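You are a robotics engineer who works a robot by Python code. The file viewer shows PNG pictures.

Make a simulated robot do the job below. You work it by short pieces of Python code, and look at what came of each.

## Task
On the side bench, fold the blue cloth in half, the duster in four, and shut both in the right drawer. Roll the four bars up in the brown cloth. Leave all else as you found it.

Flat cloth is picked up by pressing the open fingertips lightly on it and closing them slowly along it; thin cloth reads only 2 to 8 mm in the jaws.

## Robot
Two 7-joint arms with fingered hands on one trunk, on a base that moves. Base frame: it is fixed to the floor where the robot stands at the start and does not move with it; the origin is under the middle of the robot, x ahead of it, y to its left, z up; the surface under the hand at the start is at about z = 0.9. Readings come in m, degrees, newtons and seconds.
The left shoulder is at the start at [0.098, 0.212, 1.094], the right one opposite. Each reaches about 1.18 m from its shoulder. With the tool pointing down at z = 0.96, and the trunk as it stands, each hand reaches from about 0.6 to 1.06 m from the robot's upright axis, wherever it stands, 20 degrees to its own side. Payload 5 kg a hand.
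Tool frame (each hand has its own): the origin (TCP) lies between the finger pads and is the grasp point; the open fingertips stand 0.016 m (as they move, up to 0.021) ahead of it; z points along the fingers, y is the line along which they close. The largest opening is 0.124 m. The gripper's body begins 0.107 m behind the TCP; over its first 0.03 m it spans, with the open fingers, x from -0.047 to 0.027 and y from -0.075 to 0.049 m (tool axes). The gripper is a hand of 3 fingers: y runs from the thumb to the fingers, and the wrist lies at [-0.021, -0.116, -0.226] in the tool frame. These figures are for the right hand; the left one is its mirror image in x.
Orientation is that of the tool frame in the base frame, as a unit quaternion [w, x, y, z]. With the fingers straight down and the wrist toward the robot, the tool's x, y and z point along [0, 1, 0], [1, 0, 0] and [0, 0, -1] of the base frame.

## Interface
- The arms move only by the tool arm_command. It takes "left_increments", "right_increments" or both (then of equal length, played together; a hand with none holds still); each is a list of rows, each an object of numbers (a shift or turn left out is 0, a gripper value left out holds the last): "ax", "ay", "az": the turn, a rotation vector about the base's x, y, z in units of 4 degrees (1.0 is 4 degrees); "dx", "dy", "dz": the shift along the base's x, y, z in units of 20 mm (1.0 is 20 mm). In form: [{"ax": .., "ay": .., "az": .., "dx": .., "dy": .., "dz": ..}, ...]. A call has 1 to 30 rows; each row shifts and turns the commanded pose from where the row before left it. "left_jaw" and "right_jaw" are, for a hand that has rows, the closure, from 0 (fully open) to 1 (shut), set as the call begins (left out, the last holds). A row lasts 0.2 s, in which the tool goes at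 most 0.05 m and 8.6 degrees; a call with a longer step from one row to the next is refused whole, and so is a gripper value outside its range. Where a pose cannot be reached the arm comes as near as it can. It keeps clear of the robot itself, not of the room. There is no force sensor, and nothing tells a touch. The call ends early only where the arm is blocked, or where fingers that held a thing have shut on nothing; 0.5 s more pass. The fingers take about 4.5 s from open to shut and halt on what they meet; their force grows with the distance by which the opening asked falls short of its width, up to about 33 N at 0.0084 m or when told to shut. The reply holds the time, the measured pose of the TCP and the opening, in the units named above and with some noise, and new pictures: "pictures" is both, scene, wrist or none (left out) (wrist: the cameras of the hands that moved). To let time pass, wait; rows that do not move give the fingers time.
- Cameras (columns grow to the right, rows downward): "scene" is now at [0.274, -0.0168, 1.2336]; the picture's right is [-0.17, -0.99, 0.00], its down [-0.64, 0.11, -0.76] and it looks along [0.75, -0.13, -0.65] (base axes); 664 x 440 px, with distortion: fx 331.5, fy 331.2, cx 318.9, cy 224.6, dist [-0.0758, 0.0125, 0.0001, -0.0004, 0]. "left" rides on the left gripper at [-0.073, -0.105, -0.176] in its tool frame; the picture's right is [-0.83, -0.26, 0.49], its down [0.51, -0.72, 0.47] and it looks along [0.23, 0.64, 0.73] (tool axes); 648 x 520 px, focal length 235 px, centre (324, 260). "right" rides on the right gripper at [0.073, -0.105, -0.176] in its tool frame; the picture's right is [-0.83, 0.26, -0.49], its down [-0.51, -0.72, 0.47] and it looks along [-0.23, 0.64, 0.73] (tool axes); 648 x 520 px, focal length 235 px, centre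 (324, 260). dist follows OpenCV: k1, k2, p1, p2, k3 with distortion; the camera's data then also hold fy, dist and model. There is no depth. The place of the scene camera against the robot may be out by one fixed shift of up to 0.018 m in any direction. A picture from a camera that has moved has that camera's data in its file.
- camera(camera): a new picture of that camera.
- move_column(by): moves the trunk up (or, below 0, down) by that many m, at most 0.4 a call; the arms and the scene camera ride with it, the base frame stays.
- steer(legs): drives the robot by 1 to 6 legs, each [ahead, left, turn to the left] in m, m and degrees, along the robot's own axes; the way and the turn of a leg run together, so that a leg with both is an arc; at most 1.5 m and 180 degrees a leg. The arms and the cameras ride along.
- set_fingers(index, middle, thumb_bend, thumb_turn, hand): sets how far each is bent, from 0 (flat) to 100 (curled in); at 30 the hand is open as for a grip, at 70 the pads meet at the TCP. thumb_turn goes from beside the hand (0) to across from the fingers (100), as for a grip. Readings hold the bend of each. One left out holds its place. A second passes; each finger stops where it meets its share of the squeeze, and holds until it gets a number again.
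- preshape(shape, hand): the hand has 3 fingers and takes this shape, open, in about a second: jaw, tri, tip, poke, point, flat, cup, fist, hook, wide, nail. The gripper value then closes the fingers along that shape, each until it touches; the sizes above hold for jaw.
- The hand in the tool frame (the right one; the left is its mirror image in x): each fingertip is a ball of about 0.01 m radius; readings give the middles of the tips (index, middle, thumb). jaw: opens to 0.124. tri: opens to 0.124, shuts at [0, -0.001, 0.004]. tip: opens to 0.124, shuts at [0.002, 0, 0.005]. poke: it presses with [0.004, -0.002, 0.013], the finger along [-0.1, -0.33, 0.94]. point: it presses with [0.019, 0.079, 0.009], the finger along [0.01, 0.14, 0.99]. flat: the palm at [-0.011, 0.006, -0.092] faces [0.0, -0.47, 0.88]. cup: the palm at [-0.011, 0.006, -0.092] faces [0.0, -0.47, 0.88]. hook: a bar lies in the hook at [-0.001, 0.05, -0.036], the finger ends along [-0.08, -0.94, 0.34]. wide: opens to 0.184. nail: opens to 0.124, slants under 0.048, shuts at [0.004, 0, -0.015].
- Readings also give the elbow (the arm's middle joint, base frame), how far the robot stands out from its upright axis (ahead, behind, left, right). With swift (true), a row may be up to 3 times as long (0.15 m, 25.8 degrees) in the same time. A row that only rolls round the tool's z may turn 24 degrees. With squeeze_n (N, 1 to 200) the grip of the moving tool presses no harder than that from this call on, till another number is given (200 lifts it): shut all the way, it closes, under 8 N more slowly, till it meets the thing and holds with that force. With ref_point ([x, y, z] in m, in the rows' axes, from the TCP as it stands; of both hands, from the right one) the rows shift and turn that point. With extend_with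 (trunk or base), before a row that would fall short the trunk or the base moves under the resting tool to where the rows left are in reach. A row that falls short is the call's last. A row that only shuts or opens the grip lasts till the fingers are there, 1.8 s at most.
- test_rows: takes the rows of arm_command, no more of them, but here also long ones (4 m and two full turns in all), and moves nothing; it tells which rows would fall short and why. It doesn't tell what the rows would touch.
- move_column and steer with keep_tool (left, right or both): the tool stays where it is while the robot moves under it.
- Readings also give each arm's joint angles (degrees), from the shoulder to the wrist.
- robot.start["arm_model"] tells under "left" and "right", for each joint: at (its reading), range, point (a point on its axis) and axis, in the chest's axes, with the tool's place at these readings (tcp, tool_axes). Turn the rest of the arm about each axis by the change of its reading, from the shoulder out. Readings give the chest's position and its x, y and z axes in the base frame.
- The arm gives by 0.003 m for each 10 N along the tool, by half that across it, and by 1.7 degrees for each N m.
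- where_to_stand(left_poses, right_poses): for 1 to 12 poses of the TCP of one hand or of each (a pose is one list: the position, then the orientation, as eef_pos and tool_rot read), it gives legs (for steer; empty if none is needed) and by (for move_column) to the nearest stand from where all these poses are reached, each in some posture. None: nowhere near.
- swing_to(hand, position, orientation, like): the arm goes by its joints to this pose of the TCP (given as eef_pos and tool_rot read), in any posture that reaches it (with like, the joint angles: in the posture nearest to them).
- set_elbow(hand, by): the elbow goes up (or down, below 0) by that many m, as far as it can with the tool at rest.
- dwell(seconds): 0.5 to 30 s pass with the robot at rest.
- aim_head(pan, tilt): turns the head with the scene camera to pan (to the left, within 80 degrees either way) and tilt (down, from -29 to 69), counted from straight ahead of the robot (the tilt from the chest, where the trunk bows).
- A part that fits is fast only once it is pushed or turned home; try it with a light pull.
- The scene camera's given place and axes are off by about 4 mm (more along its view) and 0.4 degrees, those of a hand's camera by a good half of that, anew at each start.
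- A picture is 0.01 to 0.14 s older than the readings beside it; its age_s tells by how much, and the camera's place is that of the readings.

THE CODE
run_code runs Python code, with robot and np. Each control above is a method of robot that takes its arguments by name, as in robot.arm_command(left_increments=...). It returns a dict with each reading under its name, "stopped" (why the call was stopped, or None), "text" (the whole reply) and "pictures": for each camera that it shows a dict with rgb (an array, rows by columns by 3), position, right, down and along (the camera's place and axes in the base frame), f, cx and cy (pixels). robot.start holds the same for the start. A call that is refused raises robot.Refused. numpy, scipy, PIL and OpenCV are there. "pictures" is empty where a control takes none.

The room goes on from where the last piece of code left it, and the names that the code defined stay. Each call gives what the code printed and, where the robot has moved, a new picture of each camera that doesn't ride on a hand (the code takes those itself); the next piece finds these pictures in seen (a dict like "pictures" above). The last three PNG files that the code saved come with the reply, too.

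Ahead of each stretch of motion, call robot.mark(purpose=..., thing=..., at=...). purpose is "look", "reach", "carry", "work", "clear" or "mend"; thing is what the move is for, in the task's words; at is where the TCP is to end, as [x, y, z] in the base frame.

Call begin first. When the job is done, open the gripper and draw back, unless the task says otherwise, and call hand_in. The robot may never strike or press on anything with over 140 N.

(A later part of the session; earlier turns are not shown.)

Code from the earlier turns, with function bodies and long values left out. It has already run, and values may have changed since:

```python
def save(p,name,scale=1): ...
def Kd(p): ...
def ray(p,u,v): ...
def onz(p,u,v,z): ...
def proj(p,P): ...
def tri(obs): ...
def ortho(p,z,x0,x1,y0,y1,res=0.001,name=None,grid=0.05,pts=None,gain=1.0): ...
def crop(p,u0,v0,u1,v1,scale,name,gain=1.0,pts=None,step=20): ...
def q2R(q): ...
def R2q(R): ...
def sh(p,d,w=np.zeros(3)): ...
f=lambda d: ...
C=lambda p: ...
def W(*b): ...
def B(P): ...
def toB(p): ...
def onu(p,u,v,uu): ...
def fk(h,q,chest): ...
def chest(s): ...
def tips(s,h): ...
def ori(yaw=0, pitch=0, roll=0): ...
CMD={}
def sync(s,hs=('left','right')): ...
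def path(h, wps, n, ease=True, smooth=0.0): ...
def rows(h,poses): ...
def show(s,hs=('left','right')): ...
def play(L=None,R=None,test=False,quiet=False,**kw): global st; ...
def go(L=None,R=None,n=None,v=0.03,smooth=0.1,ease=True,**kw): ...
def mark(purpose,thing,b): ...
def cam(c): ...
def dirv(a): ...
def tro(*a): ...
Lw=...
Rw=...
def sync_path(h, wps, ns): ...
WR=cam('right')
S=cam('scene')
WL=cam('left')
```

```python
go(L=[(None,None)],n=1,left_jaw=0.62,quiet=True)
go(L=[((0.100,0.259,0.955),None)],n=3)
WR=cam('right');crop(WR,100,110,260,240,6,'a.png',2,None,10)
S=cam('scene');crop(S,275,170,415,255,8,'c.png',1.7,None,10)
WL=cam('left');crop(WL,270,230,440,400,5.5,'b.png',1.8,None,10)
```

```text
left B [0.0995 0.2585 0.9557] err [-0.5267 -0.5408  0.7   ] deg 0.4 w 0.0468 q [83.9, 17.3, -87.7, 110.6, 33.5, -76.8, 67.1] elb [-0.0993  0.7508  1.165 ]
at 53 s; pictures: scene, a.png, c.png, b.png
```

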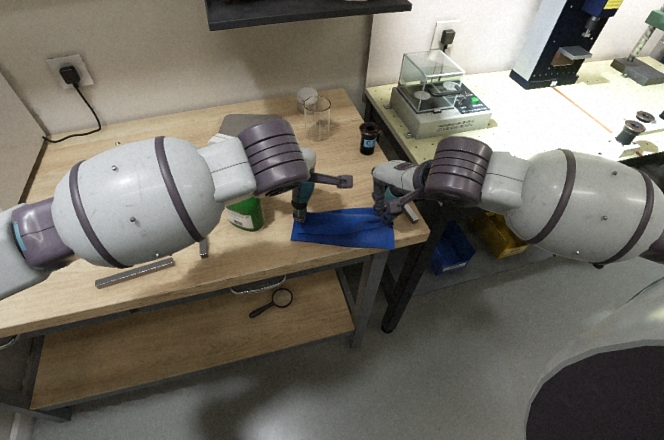

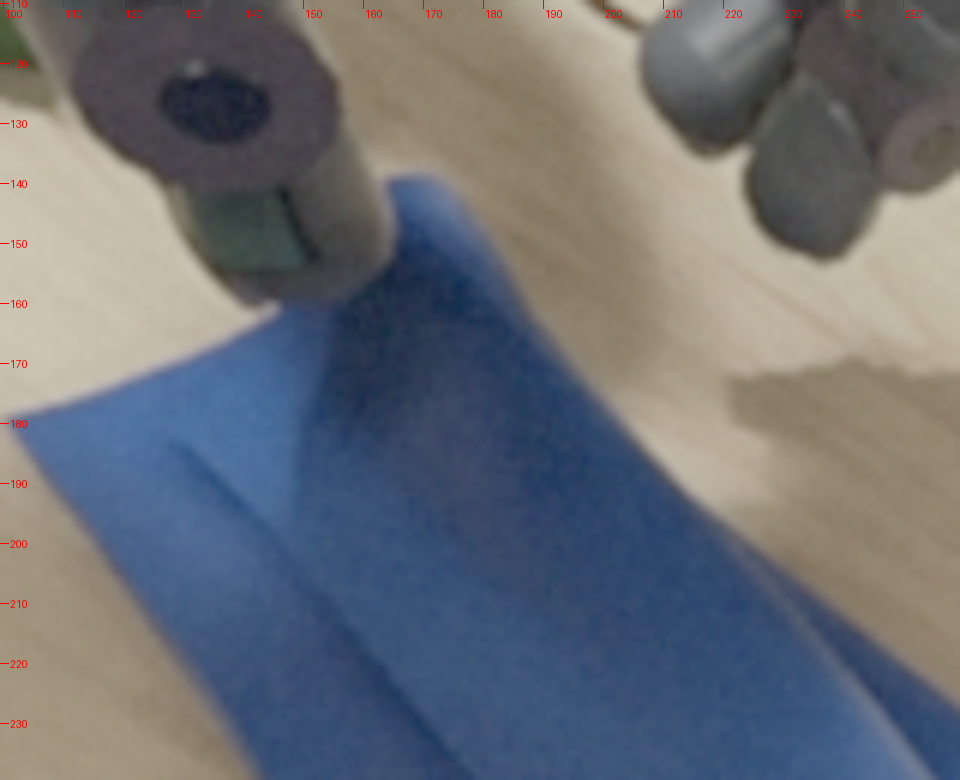

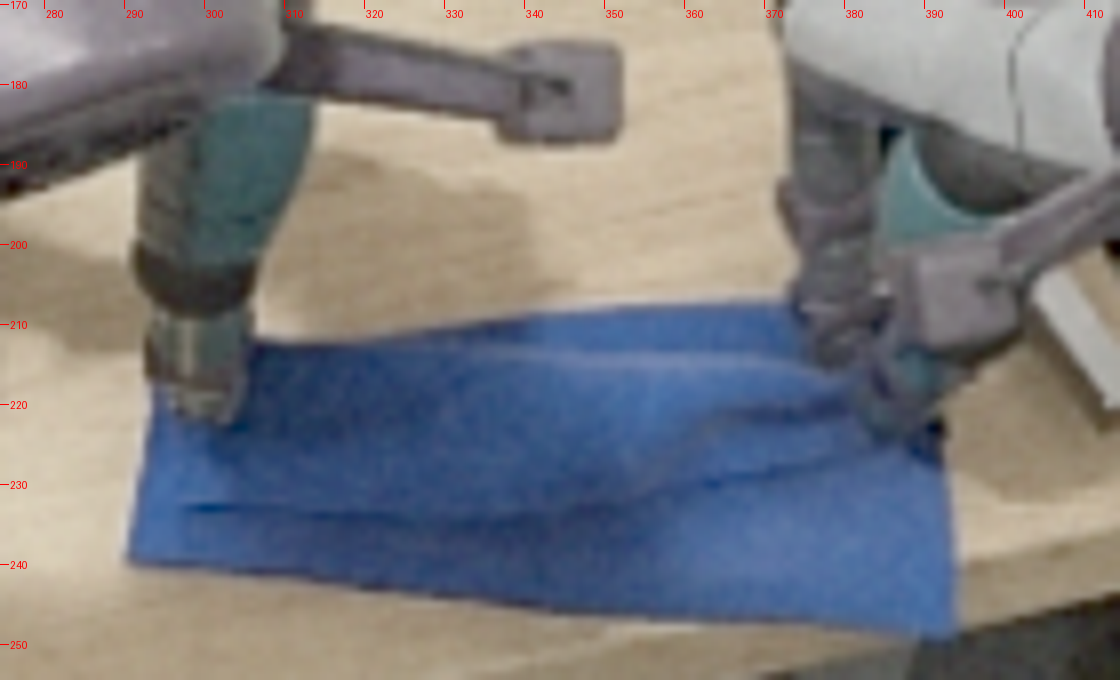

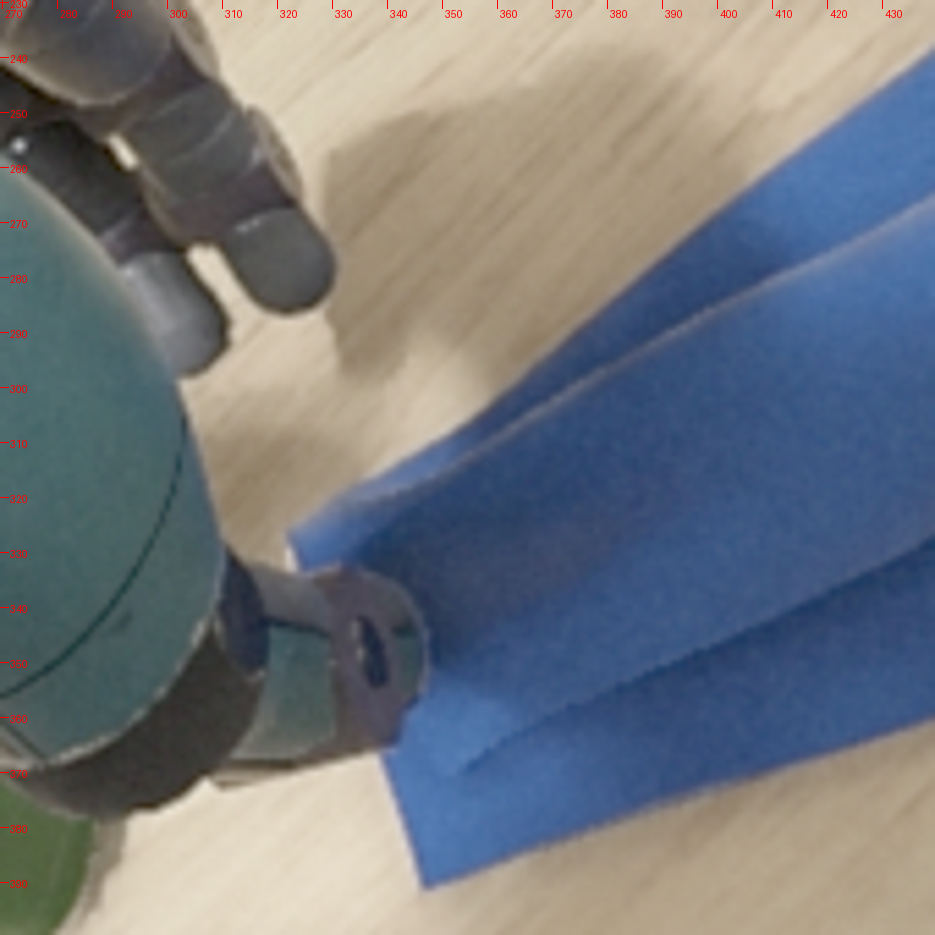

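```python
ortho(WL,0.903,-0.05,0.17,0.02,0.34,0.0003,'a.png',gain=1.5,grid=0.02)
ortho(WR,0.904,-0.05,0.17,0.02,0.34,0.0003,'b.png',gain=1.8,grid=0.02)
print('ridge/fold left',tri([(WL,322.5,327),(WR,171,139)]))
```

```text
ridge/fold left (array([0.0882, 0.2695, 0.9516]), [0.0006, 0.0006])
at 53 s; pictures: a.png, b.png
```

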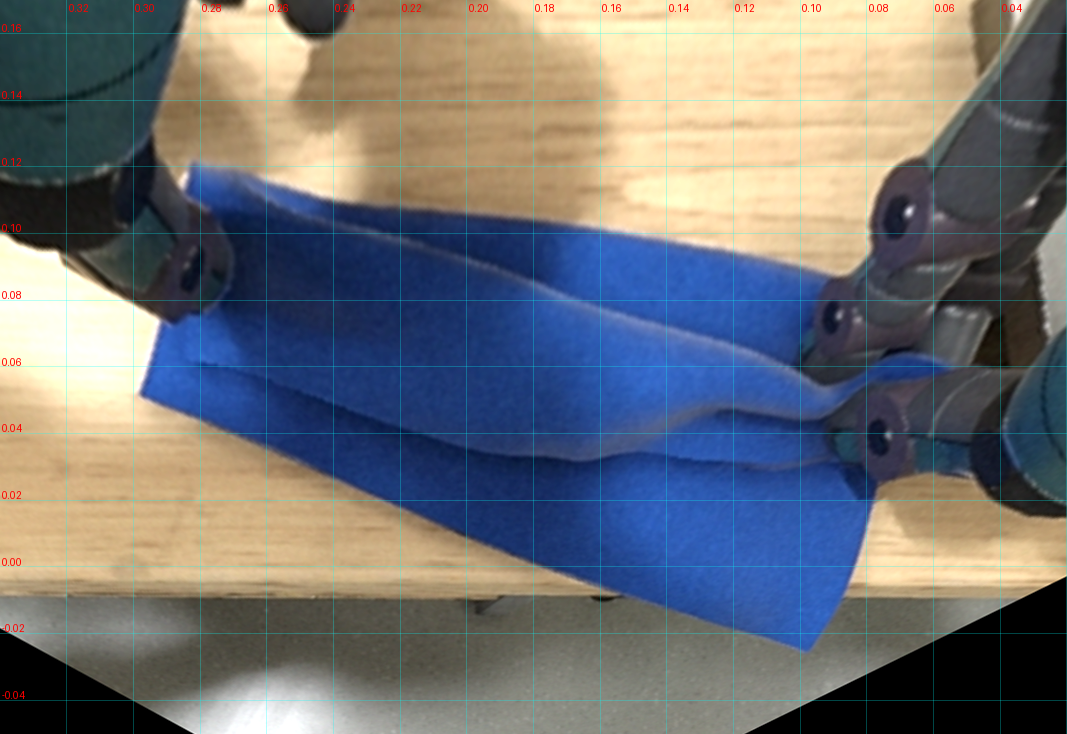

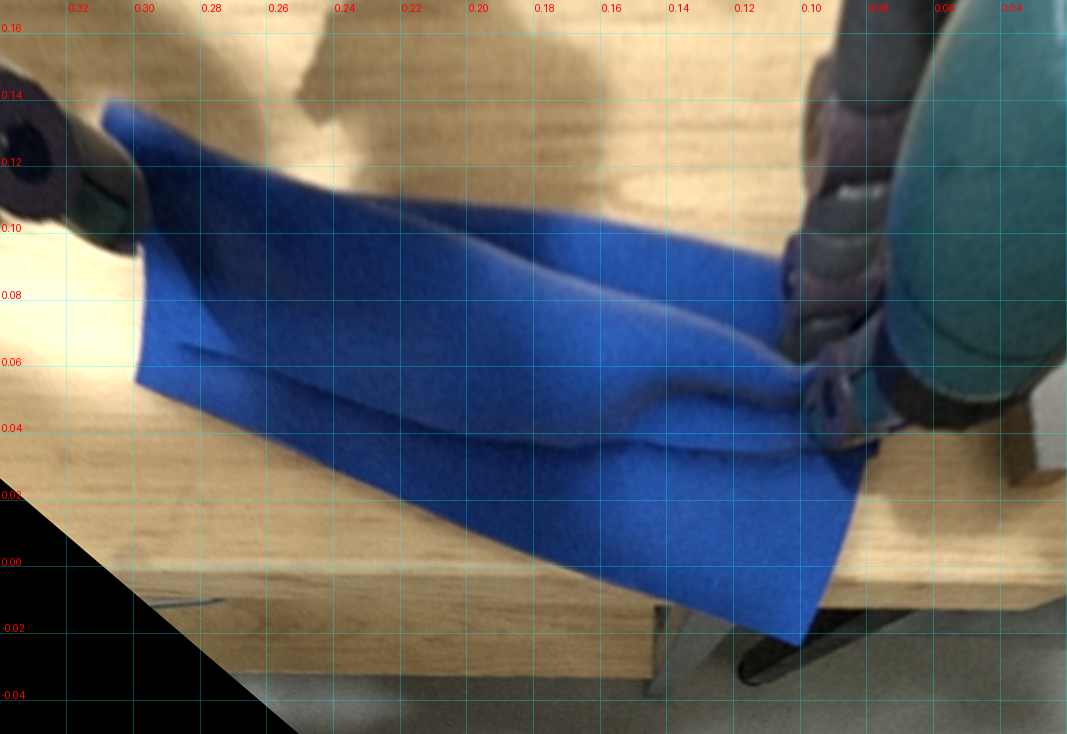

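```python
mark('mend','blue cloth',(0.086,0.262,0.916))
Lw=[((0.097,0.260,0.9165),ori(-19,2)),((0.086,0.262,0.9155),ori(-19,2))]
Rw=[((0.049,0.0915,0.9172),ori(2,2)),((0.037,0.093,0.9168),ori(0,2))]
play(sync_path('left',Lw,[4,4]),sync_path('right',Rw,[4,4]),left_jaw=0.3,right_jaw=0.66)
WL=cam('left');WR=cam('right');S=cam('scene')
ortho(WL,0.903,-0.05,0.17,0.02,0.34,0.0003,'a.png',gain=1.5,grid=0.02)
ortho(WR,0.904,-0.05,0.17,0.02,0.34,0.0003,'b.png',gain=1.8,grid=0.02)
crop(S,275,170,415,260,8,'c.png',1.7,None,10)
```

```text
left B [0.0857 0.2622 0.9171] err [-0.344  0.212  1.6  ] deg 0.6 w 0.0846 q [81.0, 17.9, -89.8, 110.6, 30.0, -75.3, 68.3] elb [-0.1112  0.7551  1.145 ]
right B [0.0358 0.0937 0.9172] err [-1.1889  0.6661  0.4   ] deg 0.3 w 0.0232 q [6.4, 66.9, -12.1, 135.8, 25.5, -70.5, 60.4] elb [-0.3633 -0.2753  1.1411]
at 55 s; pictures: scene, a.png, b.png, c.png
```

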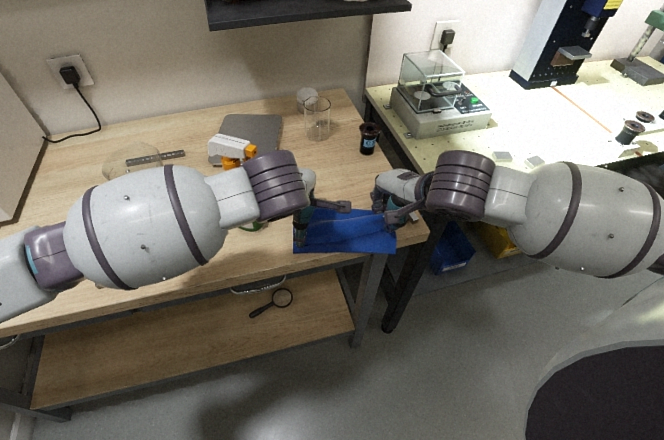

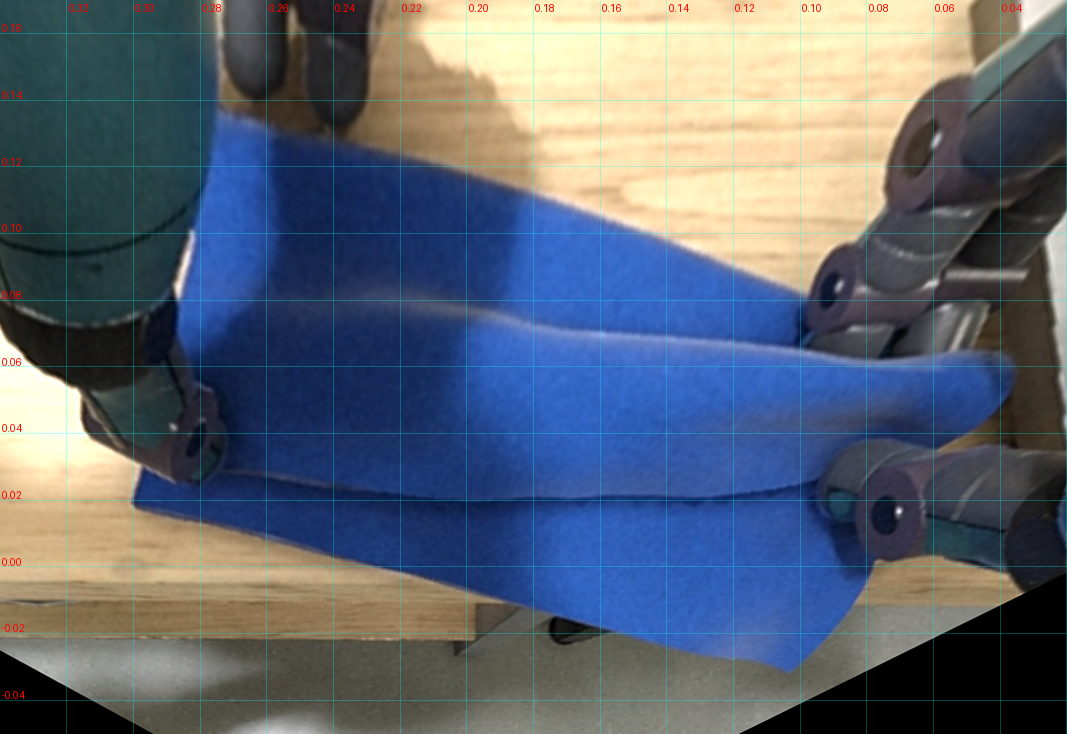

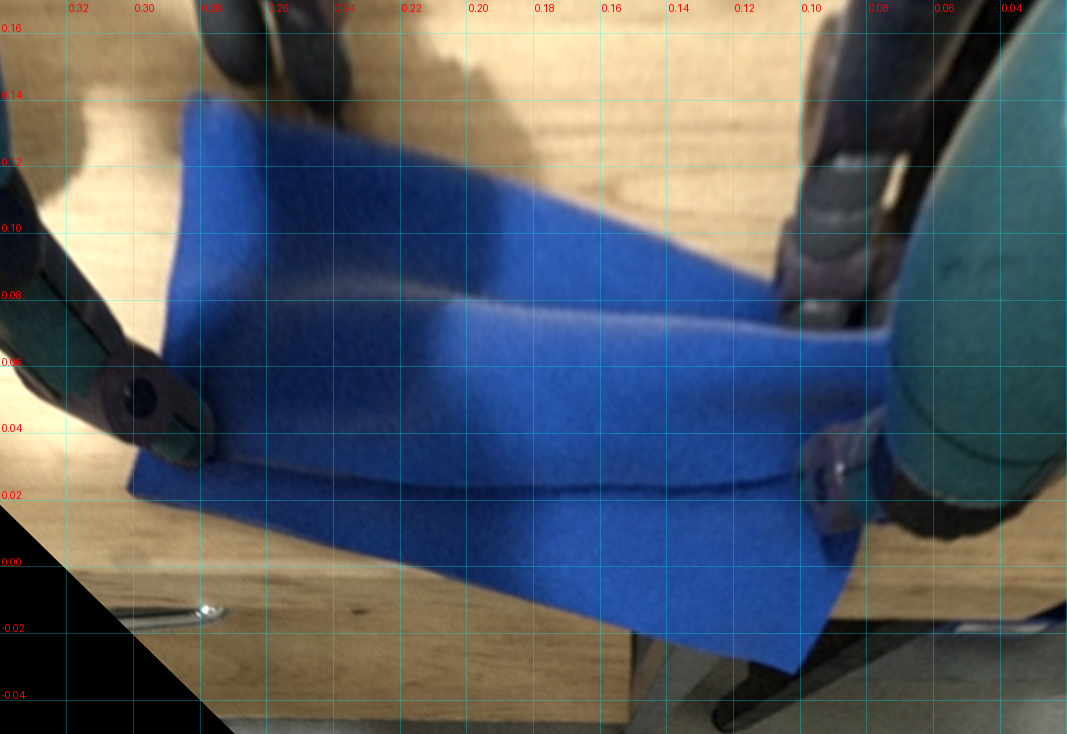

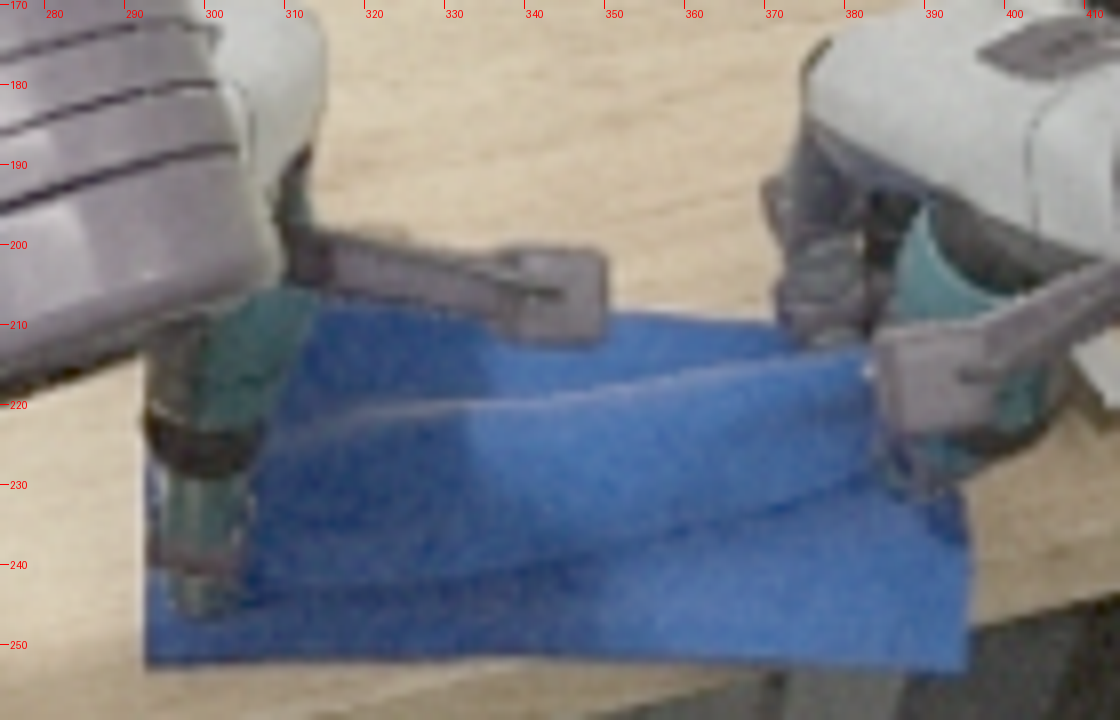

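```python
st=robot.dwell(seconds=0.5);show(st)
for h in('left','right'): print(st[h+'_fingertips'],st[h+'_bend'],B(tips(st,h)))
WL=cam('left');WR=cam('right')
crop(WL,430,130,648,380,4.5,'a.png',1.6,None,10);crop(WR,220,240,380,420,6,'b.png',2,None,10)
```

```text
left B [0.0856 0.2621 0.9172] err [-0.4259  0.0968  1.7   ] deg 0.6 w 0.0869 q [81.1, 17.9, -89.8, 110.5, 30.1, -75.3, 68.3] elb [-0.1112  0.7551  1.145 ]
right B [0.0359 0.0936 0.9177] err [-1.0737  0.5841  0.9   ] deg 0.5 w 0.0225 q [6.4, 67.0, -12.0, 135.9, 25.5, -70.5, 60.4] elb [-0.3632 -0.2754  1.142 ]
[[-0.0084, 0.0537, 0.005], [0.0165, 0.053, 0.0051], [0.0, -0.0547, 0.0036]] [42.0, 42.0, 41.0, 99.0] [[0.1339 0.2369 0.9136]
 [0.1412 0.2607 0.9135]
 [0.0339 0.2796 0.9122]]
[[0.0089, 0.0232, 0.0047], [-0.0156, 0.0206, 0.0036], [0.0009, -0.0173, 0.0031]] [61.0, 63.0, 64.0, 100.0] [[0.0592 0.1027 0.9139]
 [0.0568 0.0781 0.9148]
 [0.0187 0.0944 0.914 ]]
at 56 s; pictures: scene, a.png, b.png
```

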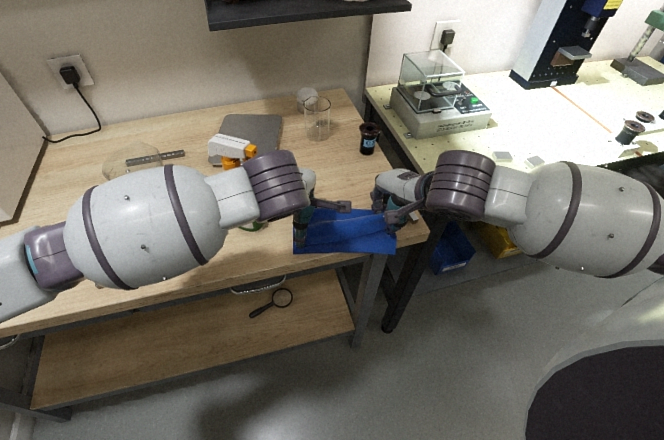

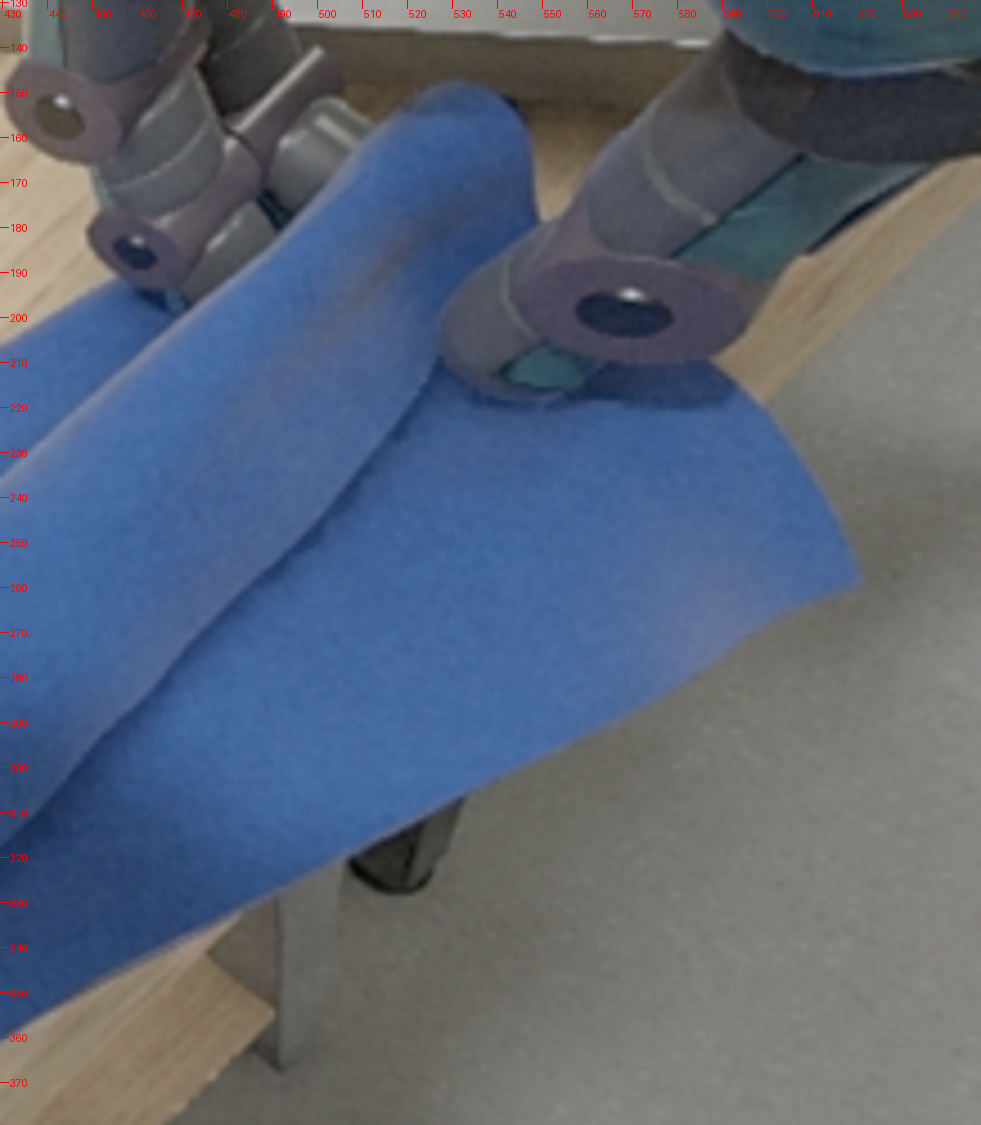

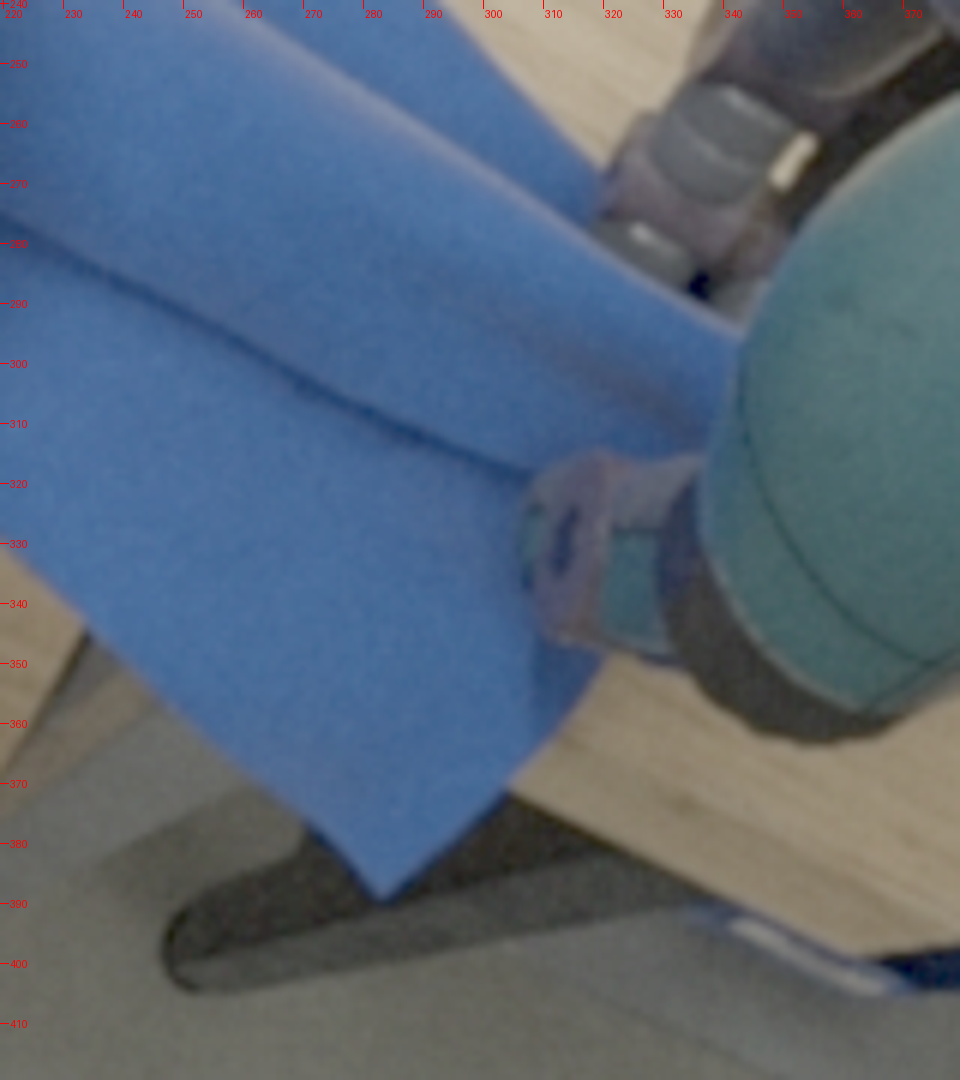

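```python
mark('mend','blue cloth',(0.09,0.092,0.917))
go(L=[((0.102,0.256,0.9155),ori(-12,2))],R=[((0.090,0.093,0.9165),ori(11,2))],n=7)
mark('mend','blue cloth',(0.10,0.12,0.975))
Lw=[((0.100,0.256,0.95),None),((0.02,0.28,1.06),ori(-15,0))]
Rw=[((0.090,0.093,0.945),None),((0.095,0.12,0.975),ori(5,0))]
play(sync_path('left',Lw,[3,6]),sync_path('right',Rw,[5,4]),right_jaw=0.70,left_jaw=0.5)
WL=cam('left');WR=cam('right');S=cam('scene')
ortho(WL,0.903,-0.02,0.2,0.02,0.34,0.0003,'a.png',gain=1.5,grid=0.02)
ortho(WR,0.904,-0.02,0.2,0.02,0.34,0.0003,'b.png',gain=1.8,grid=0.02)
crop(S,275,170,415,260,8,'c.png',1.7,None,10)
```

```text
left B [0.1008 0.2552 0.9179] err [-1.172  -0.7602  2.4   ] deg 0.4 w 0.086 q [80.9, 15.3, -89.1, 108.0, 28.7, -79.5, 73.3] elb [-0.1039  0.735   1.14  ]
right B [0.0893 0.0932 0.9181] err [-0.6595  0.1678  1.6   ] deg 0.4 w 0.0211 q [15.0, 67.5, -16.0, 127.9, 35.4, -61.8, 45.3] elb [-0.3355 -0.2716  1.1449]
left B [0.0195 0.2793 1.061 ] err [-0.517 -0.662  1.   ] deg 0.3 w 0.0613 q [88.2, 18.8, -81.3, 124.9, 41.6, -92.8, 74.4] elb [-0.0916  0.7655  1.2039]
right B [0.0944 0.1205 0.9759] err [-0.6356  0.4848  0.9   ] deg 0.3 w 0.0379 q [26.5, 63.3, -18.9, 131.2, 37.3, -77.8, 50.0] elb [-0.2947 -0.2486  1.124 ]
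at 60 s; pictures: scene, a.png, b.png, c.png
```

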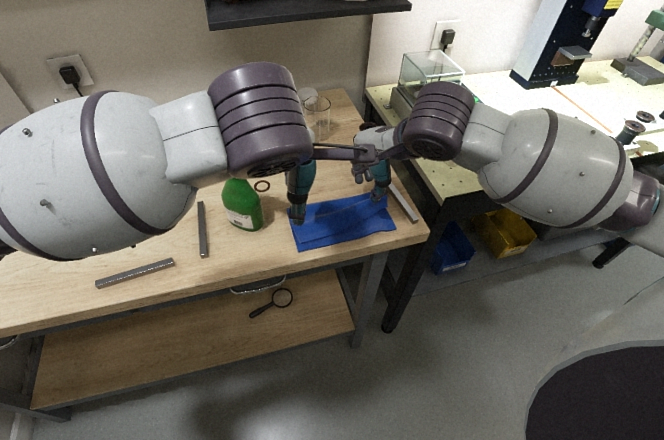

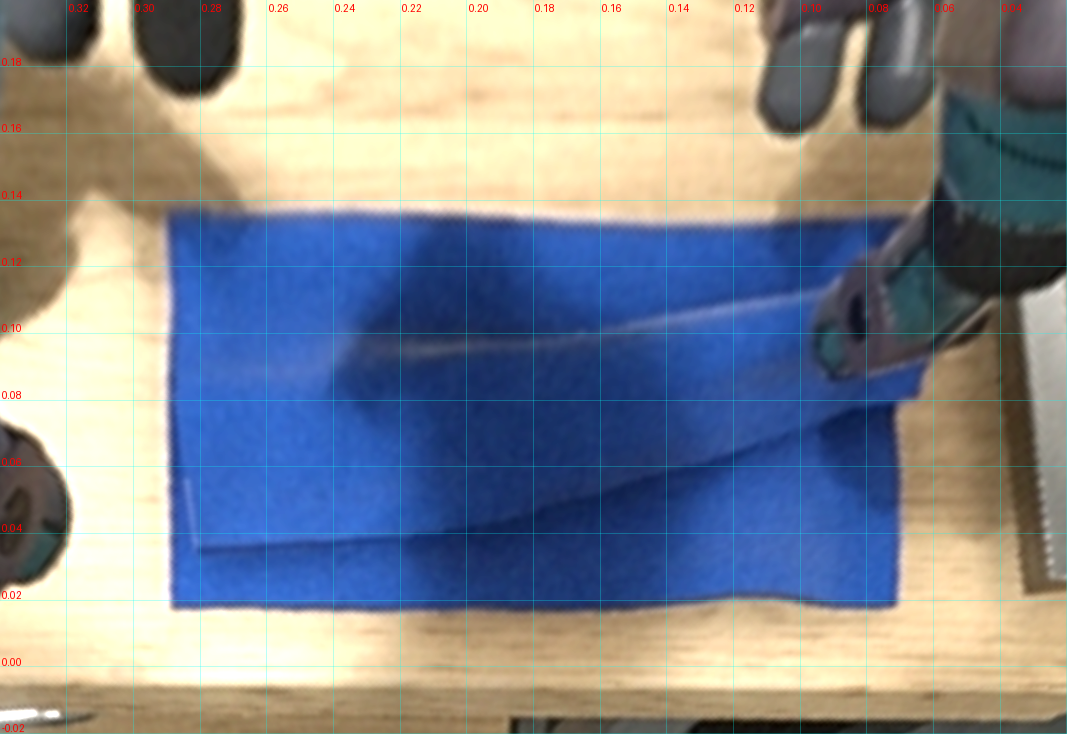

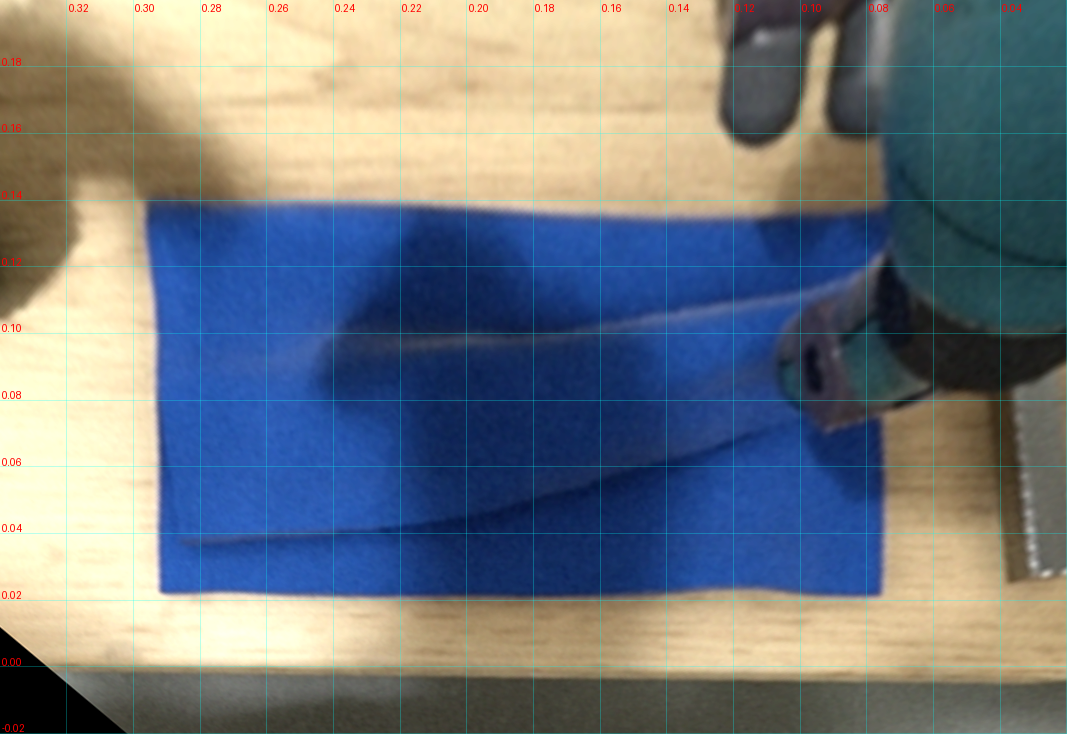

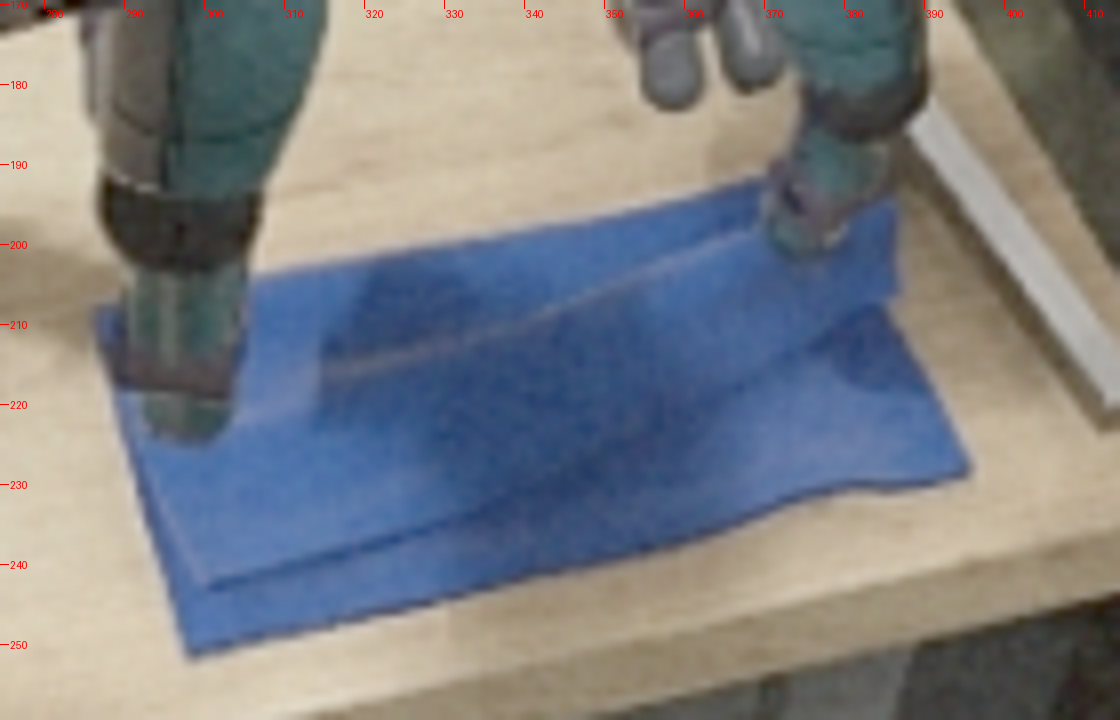

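```python
mark('mend','blue cloth',(0.098,0.122,0.917))
go(R=[((0.097,0.122,0.945),ori(0,0)),((0.098,0.122,0.9168),ori(0,0))],n=6,right_jaw=0.80)
print(st['right_fingertips'],st['right_bend'])
WL=cam('left');ortho(WL,0.903,-0.02,0.2,0.02,0.34,0.0004,'a.png',gain=1.5,grid=0.02)
st=robot.set_fingers(hand='right',thumb_bend=38);show(st,['right']);print(st['right_fingertips'],st['right_bend'])
WL=cam('left');WR=cam('right');S=cam('scene')
ortho(WL,0.903,-0.02,0.2,0.02,0.34,0.0004,'b.png',gain=1.5,grid=0.02)
ortho(WR,0.904,-0.02,0.2,0.02,0.34,0.0004,'c.png',gain=1.8,grid=0.02)
```

```text
right B [0.0978 0.1226 0.9187] err [-0.2369  0.5797  1.9   ] deg 0.5 w 0.0242 q [23.5, 59.3, -21.7, 128.2, 29.0, -76.8, 53.8] elb [-0.3056 -0.2321  1.09  ]
[[0.0086, 0.0218, 0.0055], [-0.0145, 0.022, 0.0057], [0.0001, -0.0235, 0.0022]] [62.0, 62.0, 62.0, 100.0]
right B [0.0977 0.1226 0.9186] err [-0.3355  0.563   1.8   ] deg 0.6 w 0.0671 q [23.4, 59.3, -21.6, 128.3, 28.8, -76.7, 53.8] elb [-0.3056 -0.2321  1.09  ]
[[0.0085, 0.021, 0.0052], [-0.0145, 0.022, 0.0057], [-0.0051, -0.0592, 0.003]] [62.0, 62.0, 42.0, 100.0]
at 63 s; pictures: scene, a.png, b.png, c.png
```

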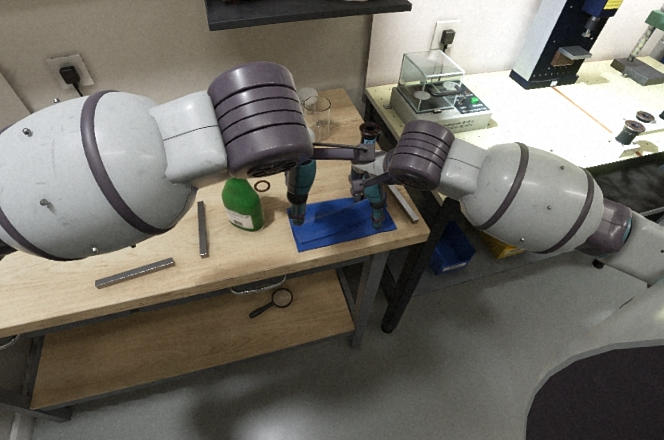

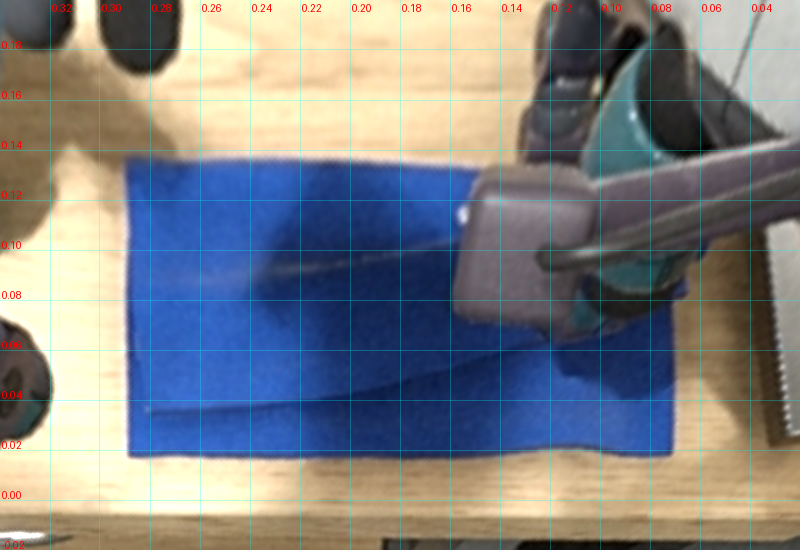

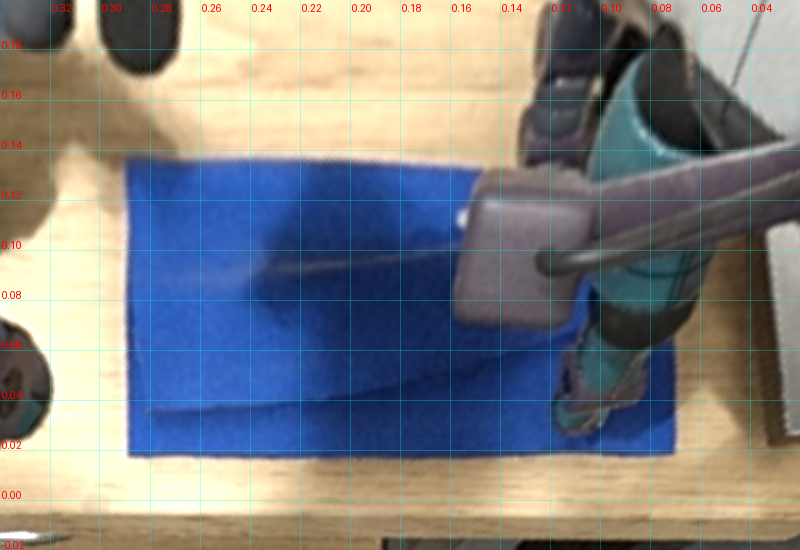

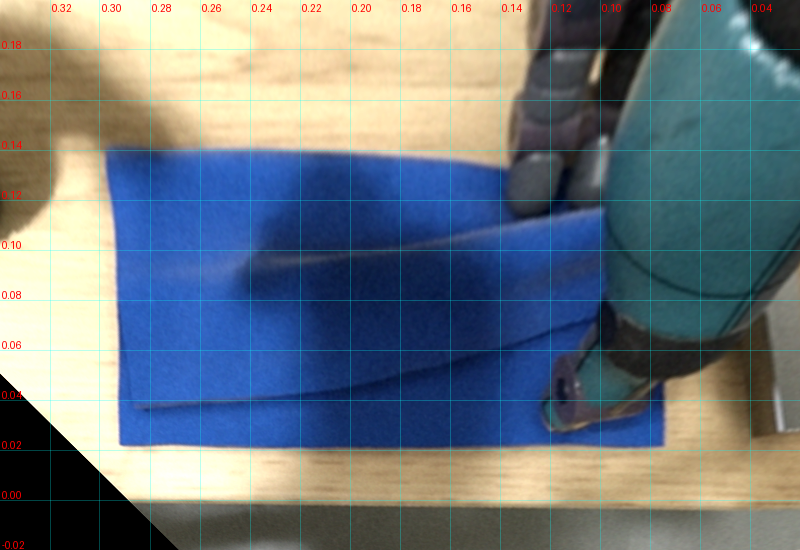

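```python
mark('mend','blue cloth',(0.099,0.136,0.916))
play(R=sync_path('right',[((0.098,0.126,0.95),ori(0,3)),((0.096,0.136,0.945),ori(0,4.5)),((0.096,0.136,0.945),None),((0.099,0.136,0.9152),None)],[3,2,2,4]),right_jaw=0.81)
print(st['right_fingertips'],st['right_bend'],B(tips(st,'right')))
WR=cam('right');crop(WR,220,240,380,400,6,'a.png',2,None,10)
WL=cam('left');S=cam('scene');crop(S,275,170,415,260,8,'c.png',1.7,None,10)
```

```text
right B [0.097  0.1367 0.919 ] err [-2.0058  0.7493  3.8   ] deg 0.6 w 0.0228 q [22.5, 57.9, -22.9, 129.7, 22.9, -75.8, 55.8] elb [-0.3095 -0.2266  1.0792]
[[0.0085, 0.021, 0.0052], [-0.015, 0.0216, 0.0052], [-0.0008, -0.0219, 0.0037]] [63.0, 63.0, 63.0, 100.0] [[0.1183 0.1454 0.9153]
 [0.119  0.1219 0.9154]
 [0.0754 0.1358 0.9138]]
at 65 s; pictures: scene, a.png, c.png
```

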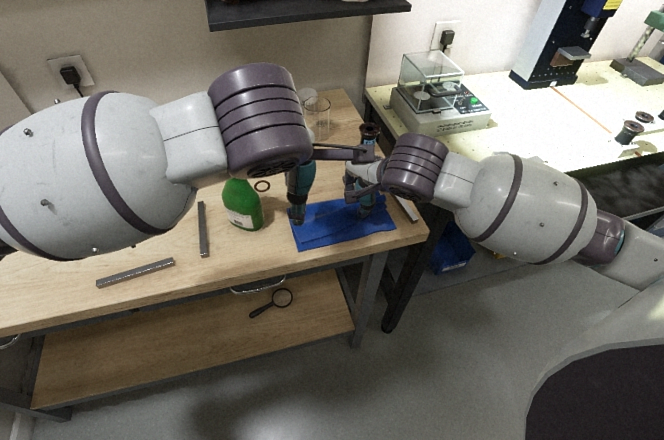

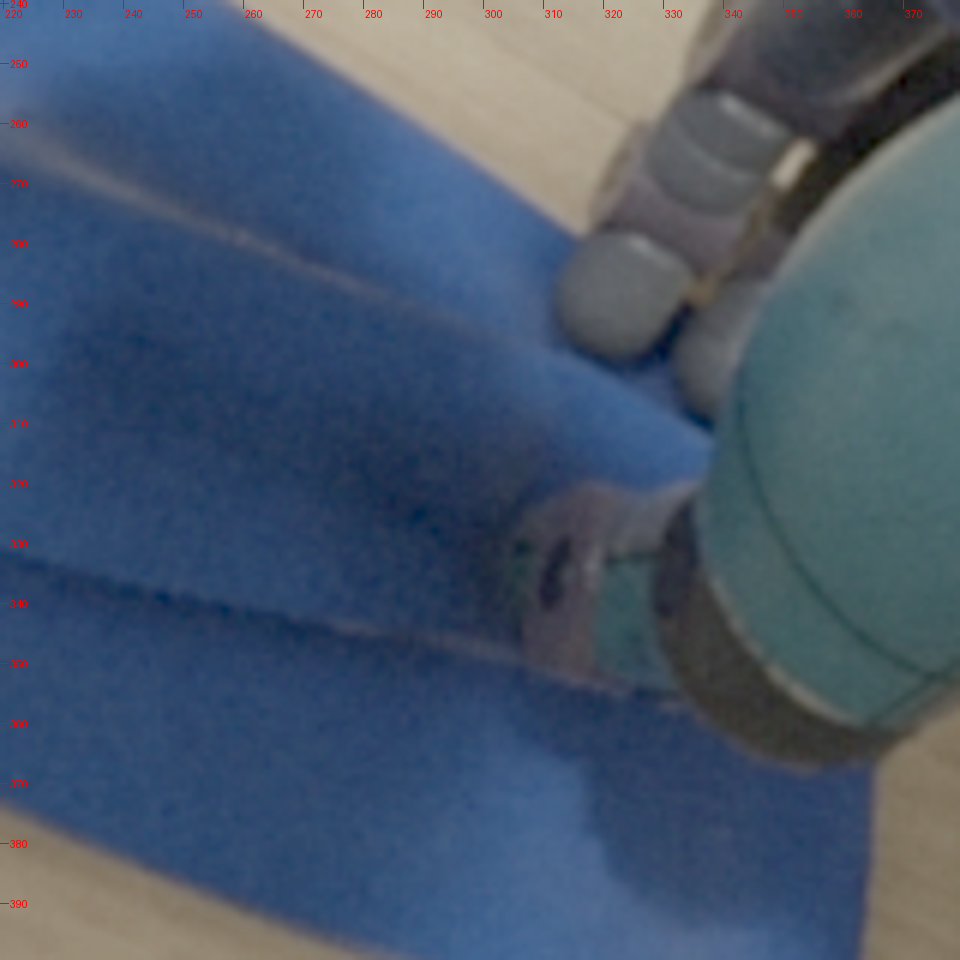

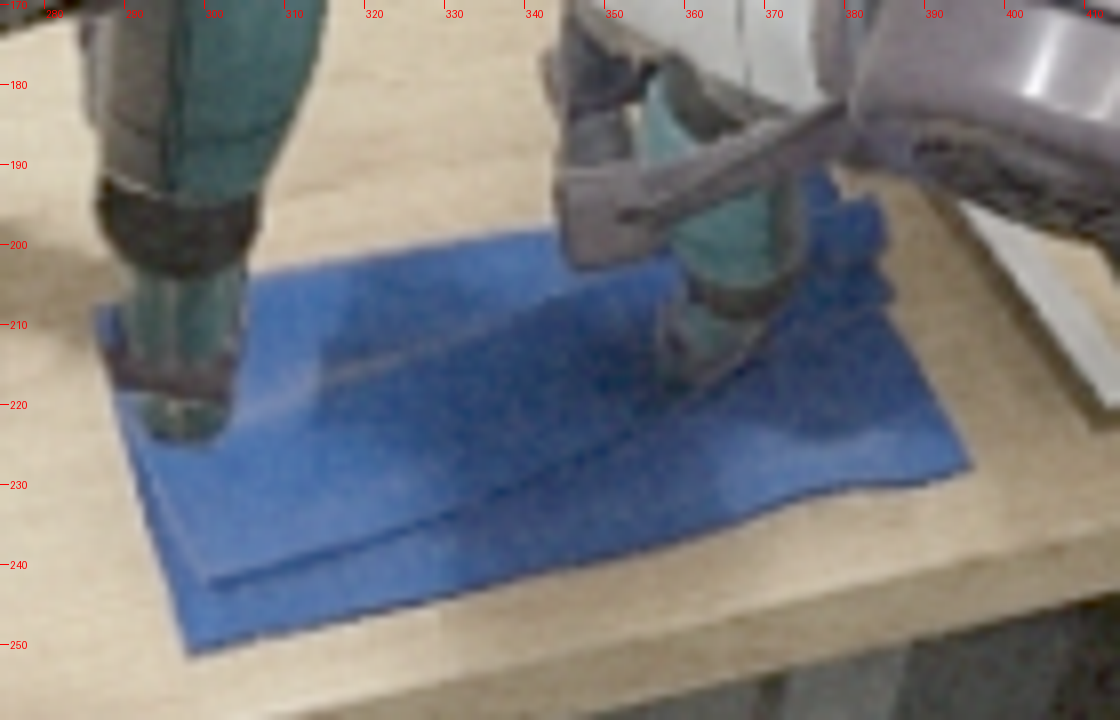

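```python
play(R=sync_path('right',[((0.095,0.136,0.9166),ori(0,3)),((0.081,0.136,0.9166),ori(0,1.5))],[2,6]),right_jaw=0.48)
print(st['right_fingertips'],st['right_bend'],B(tips(st,'right')))
WL=cam('left');WR=cam('right');S=cam('scene')
ortho(WR,0.904,-0.02,0.2,0.02,0.34,0.0004,'b.png',gain=1.8,grid=0.02);crop(S,275,170,415,260,8,'c.png',1.7,None,10)
```

```text
right B [0.0796 0.1365 0.9188] err [-1.4153  0.5491  2.2   ] deg 0.3 w 0.0654 q [21.8, 58.9, -22.3, 131.2, 25.7, -77.5, 56.3] elb [-0.3128 -0.2312  1.085 ]
[[0.0097, 0.043, 0.0033], [-0.015, 0.0421, 0.0045], [0.0001, -0.0436, 0.0035]] [49.0, 49.0, 49.0, 100.0] [[0.1226 0.1464 0.9166]
 [0.1218 0.1217 0.9153]
 [0.0361 0.1365 0.9143]]
at 68 s; pictures: scene, b.png, c.png
```

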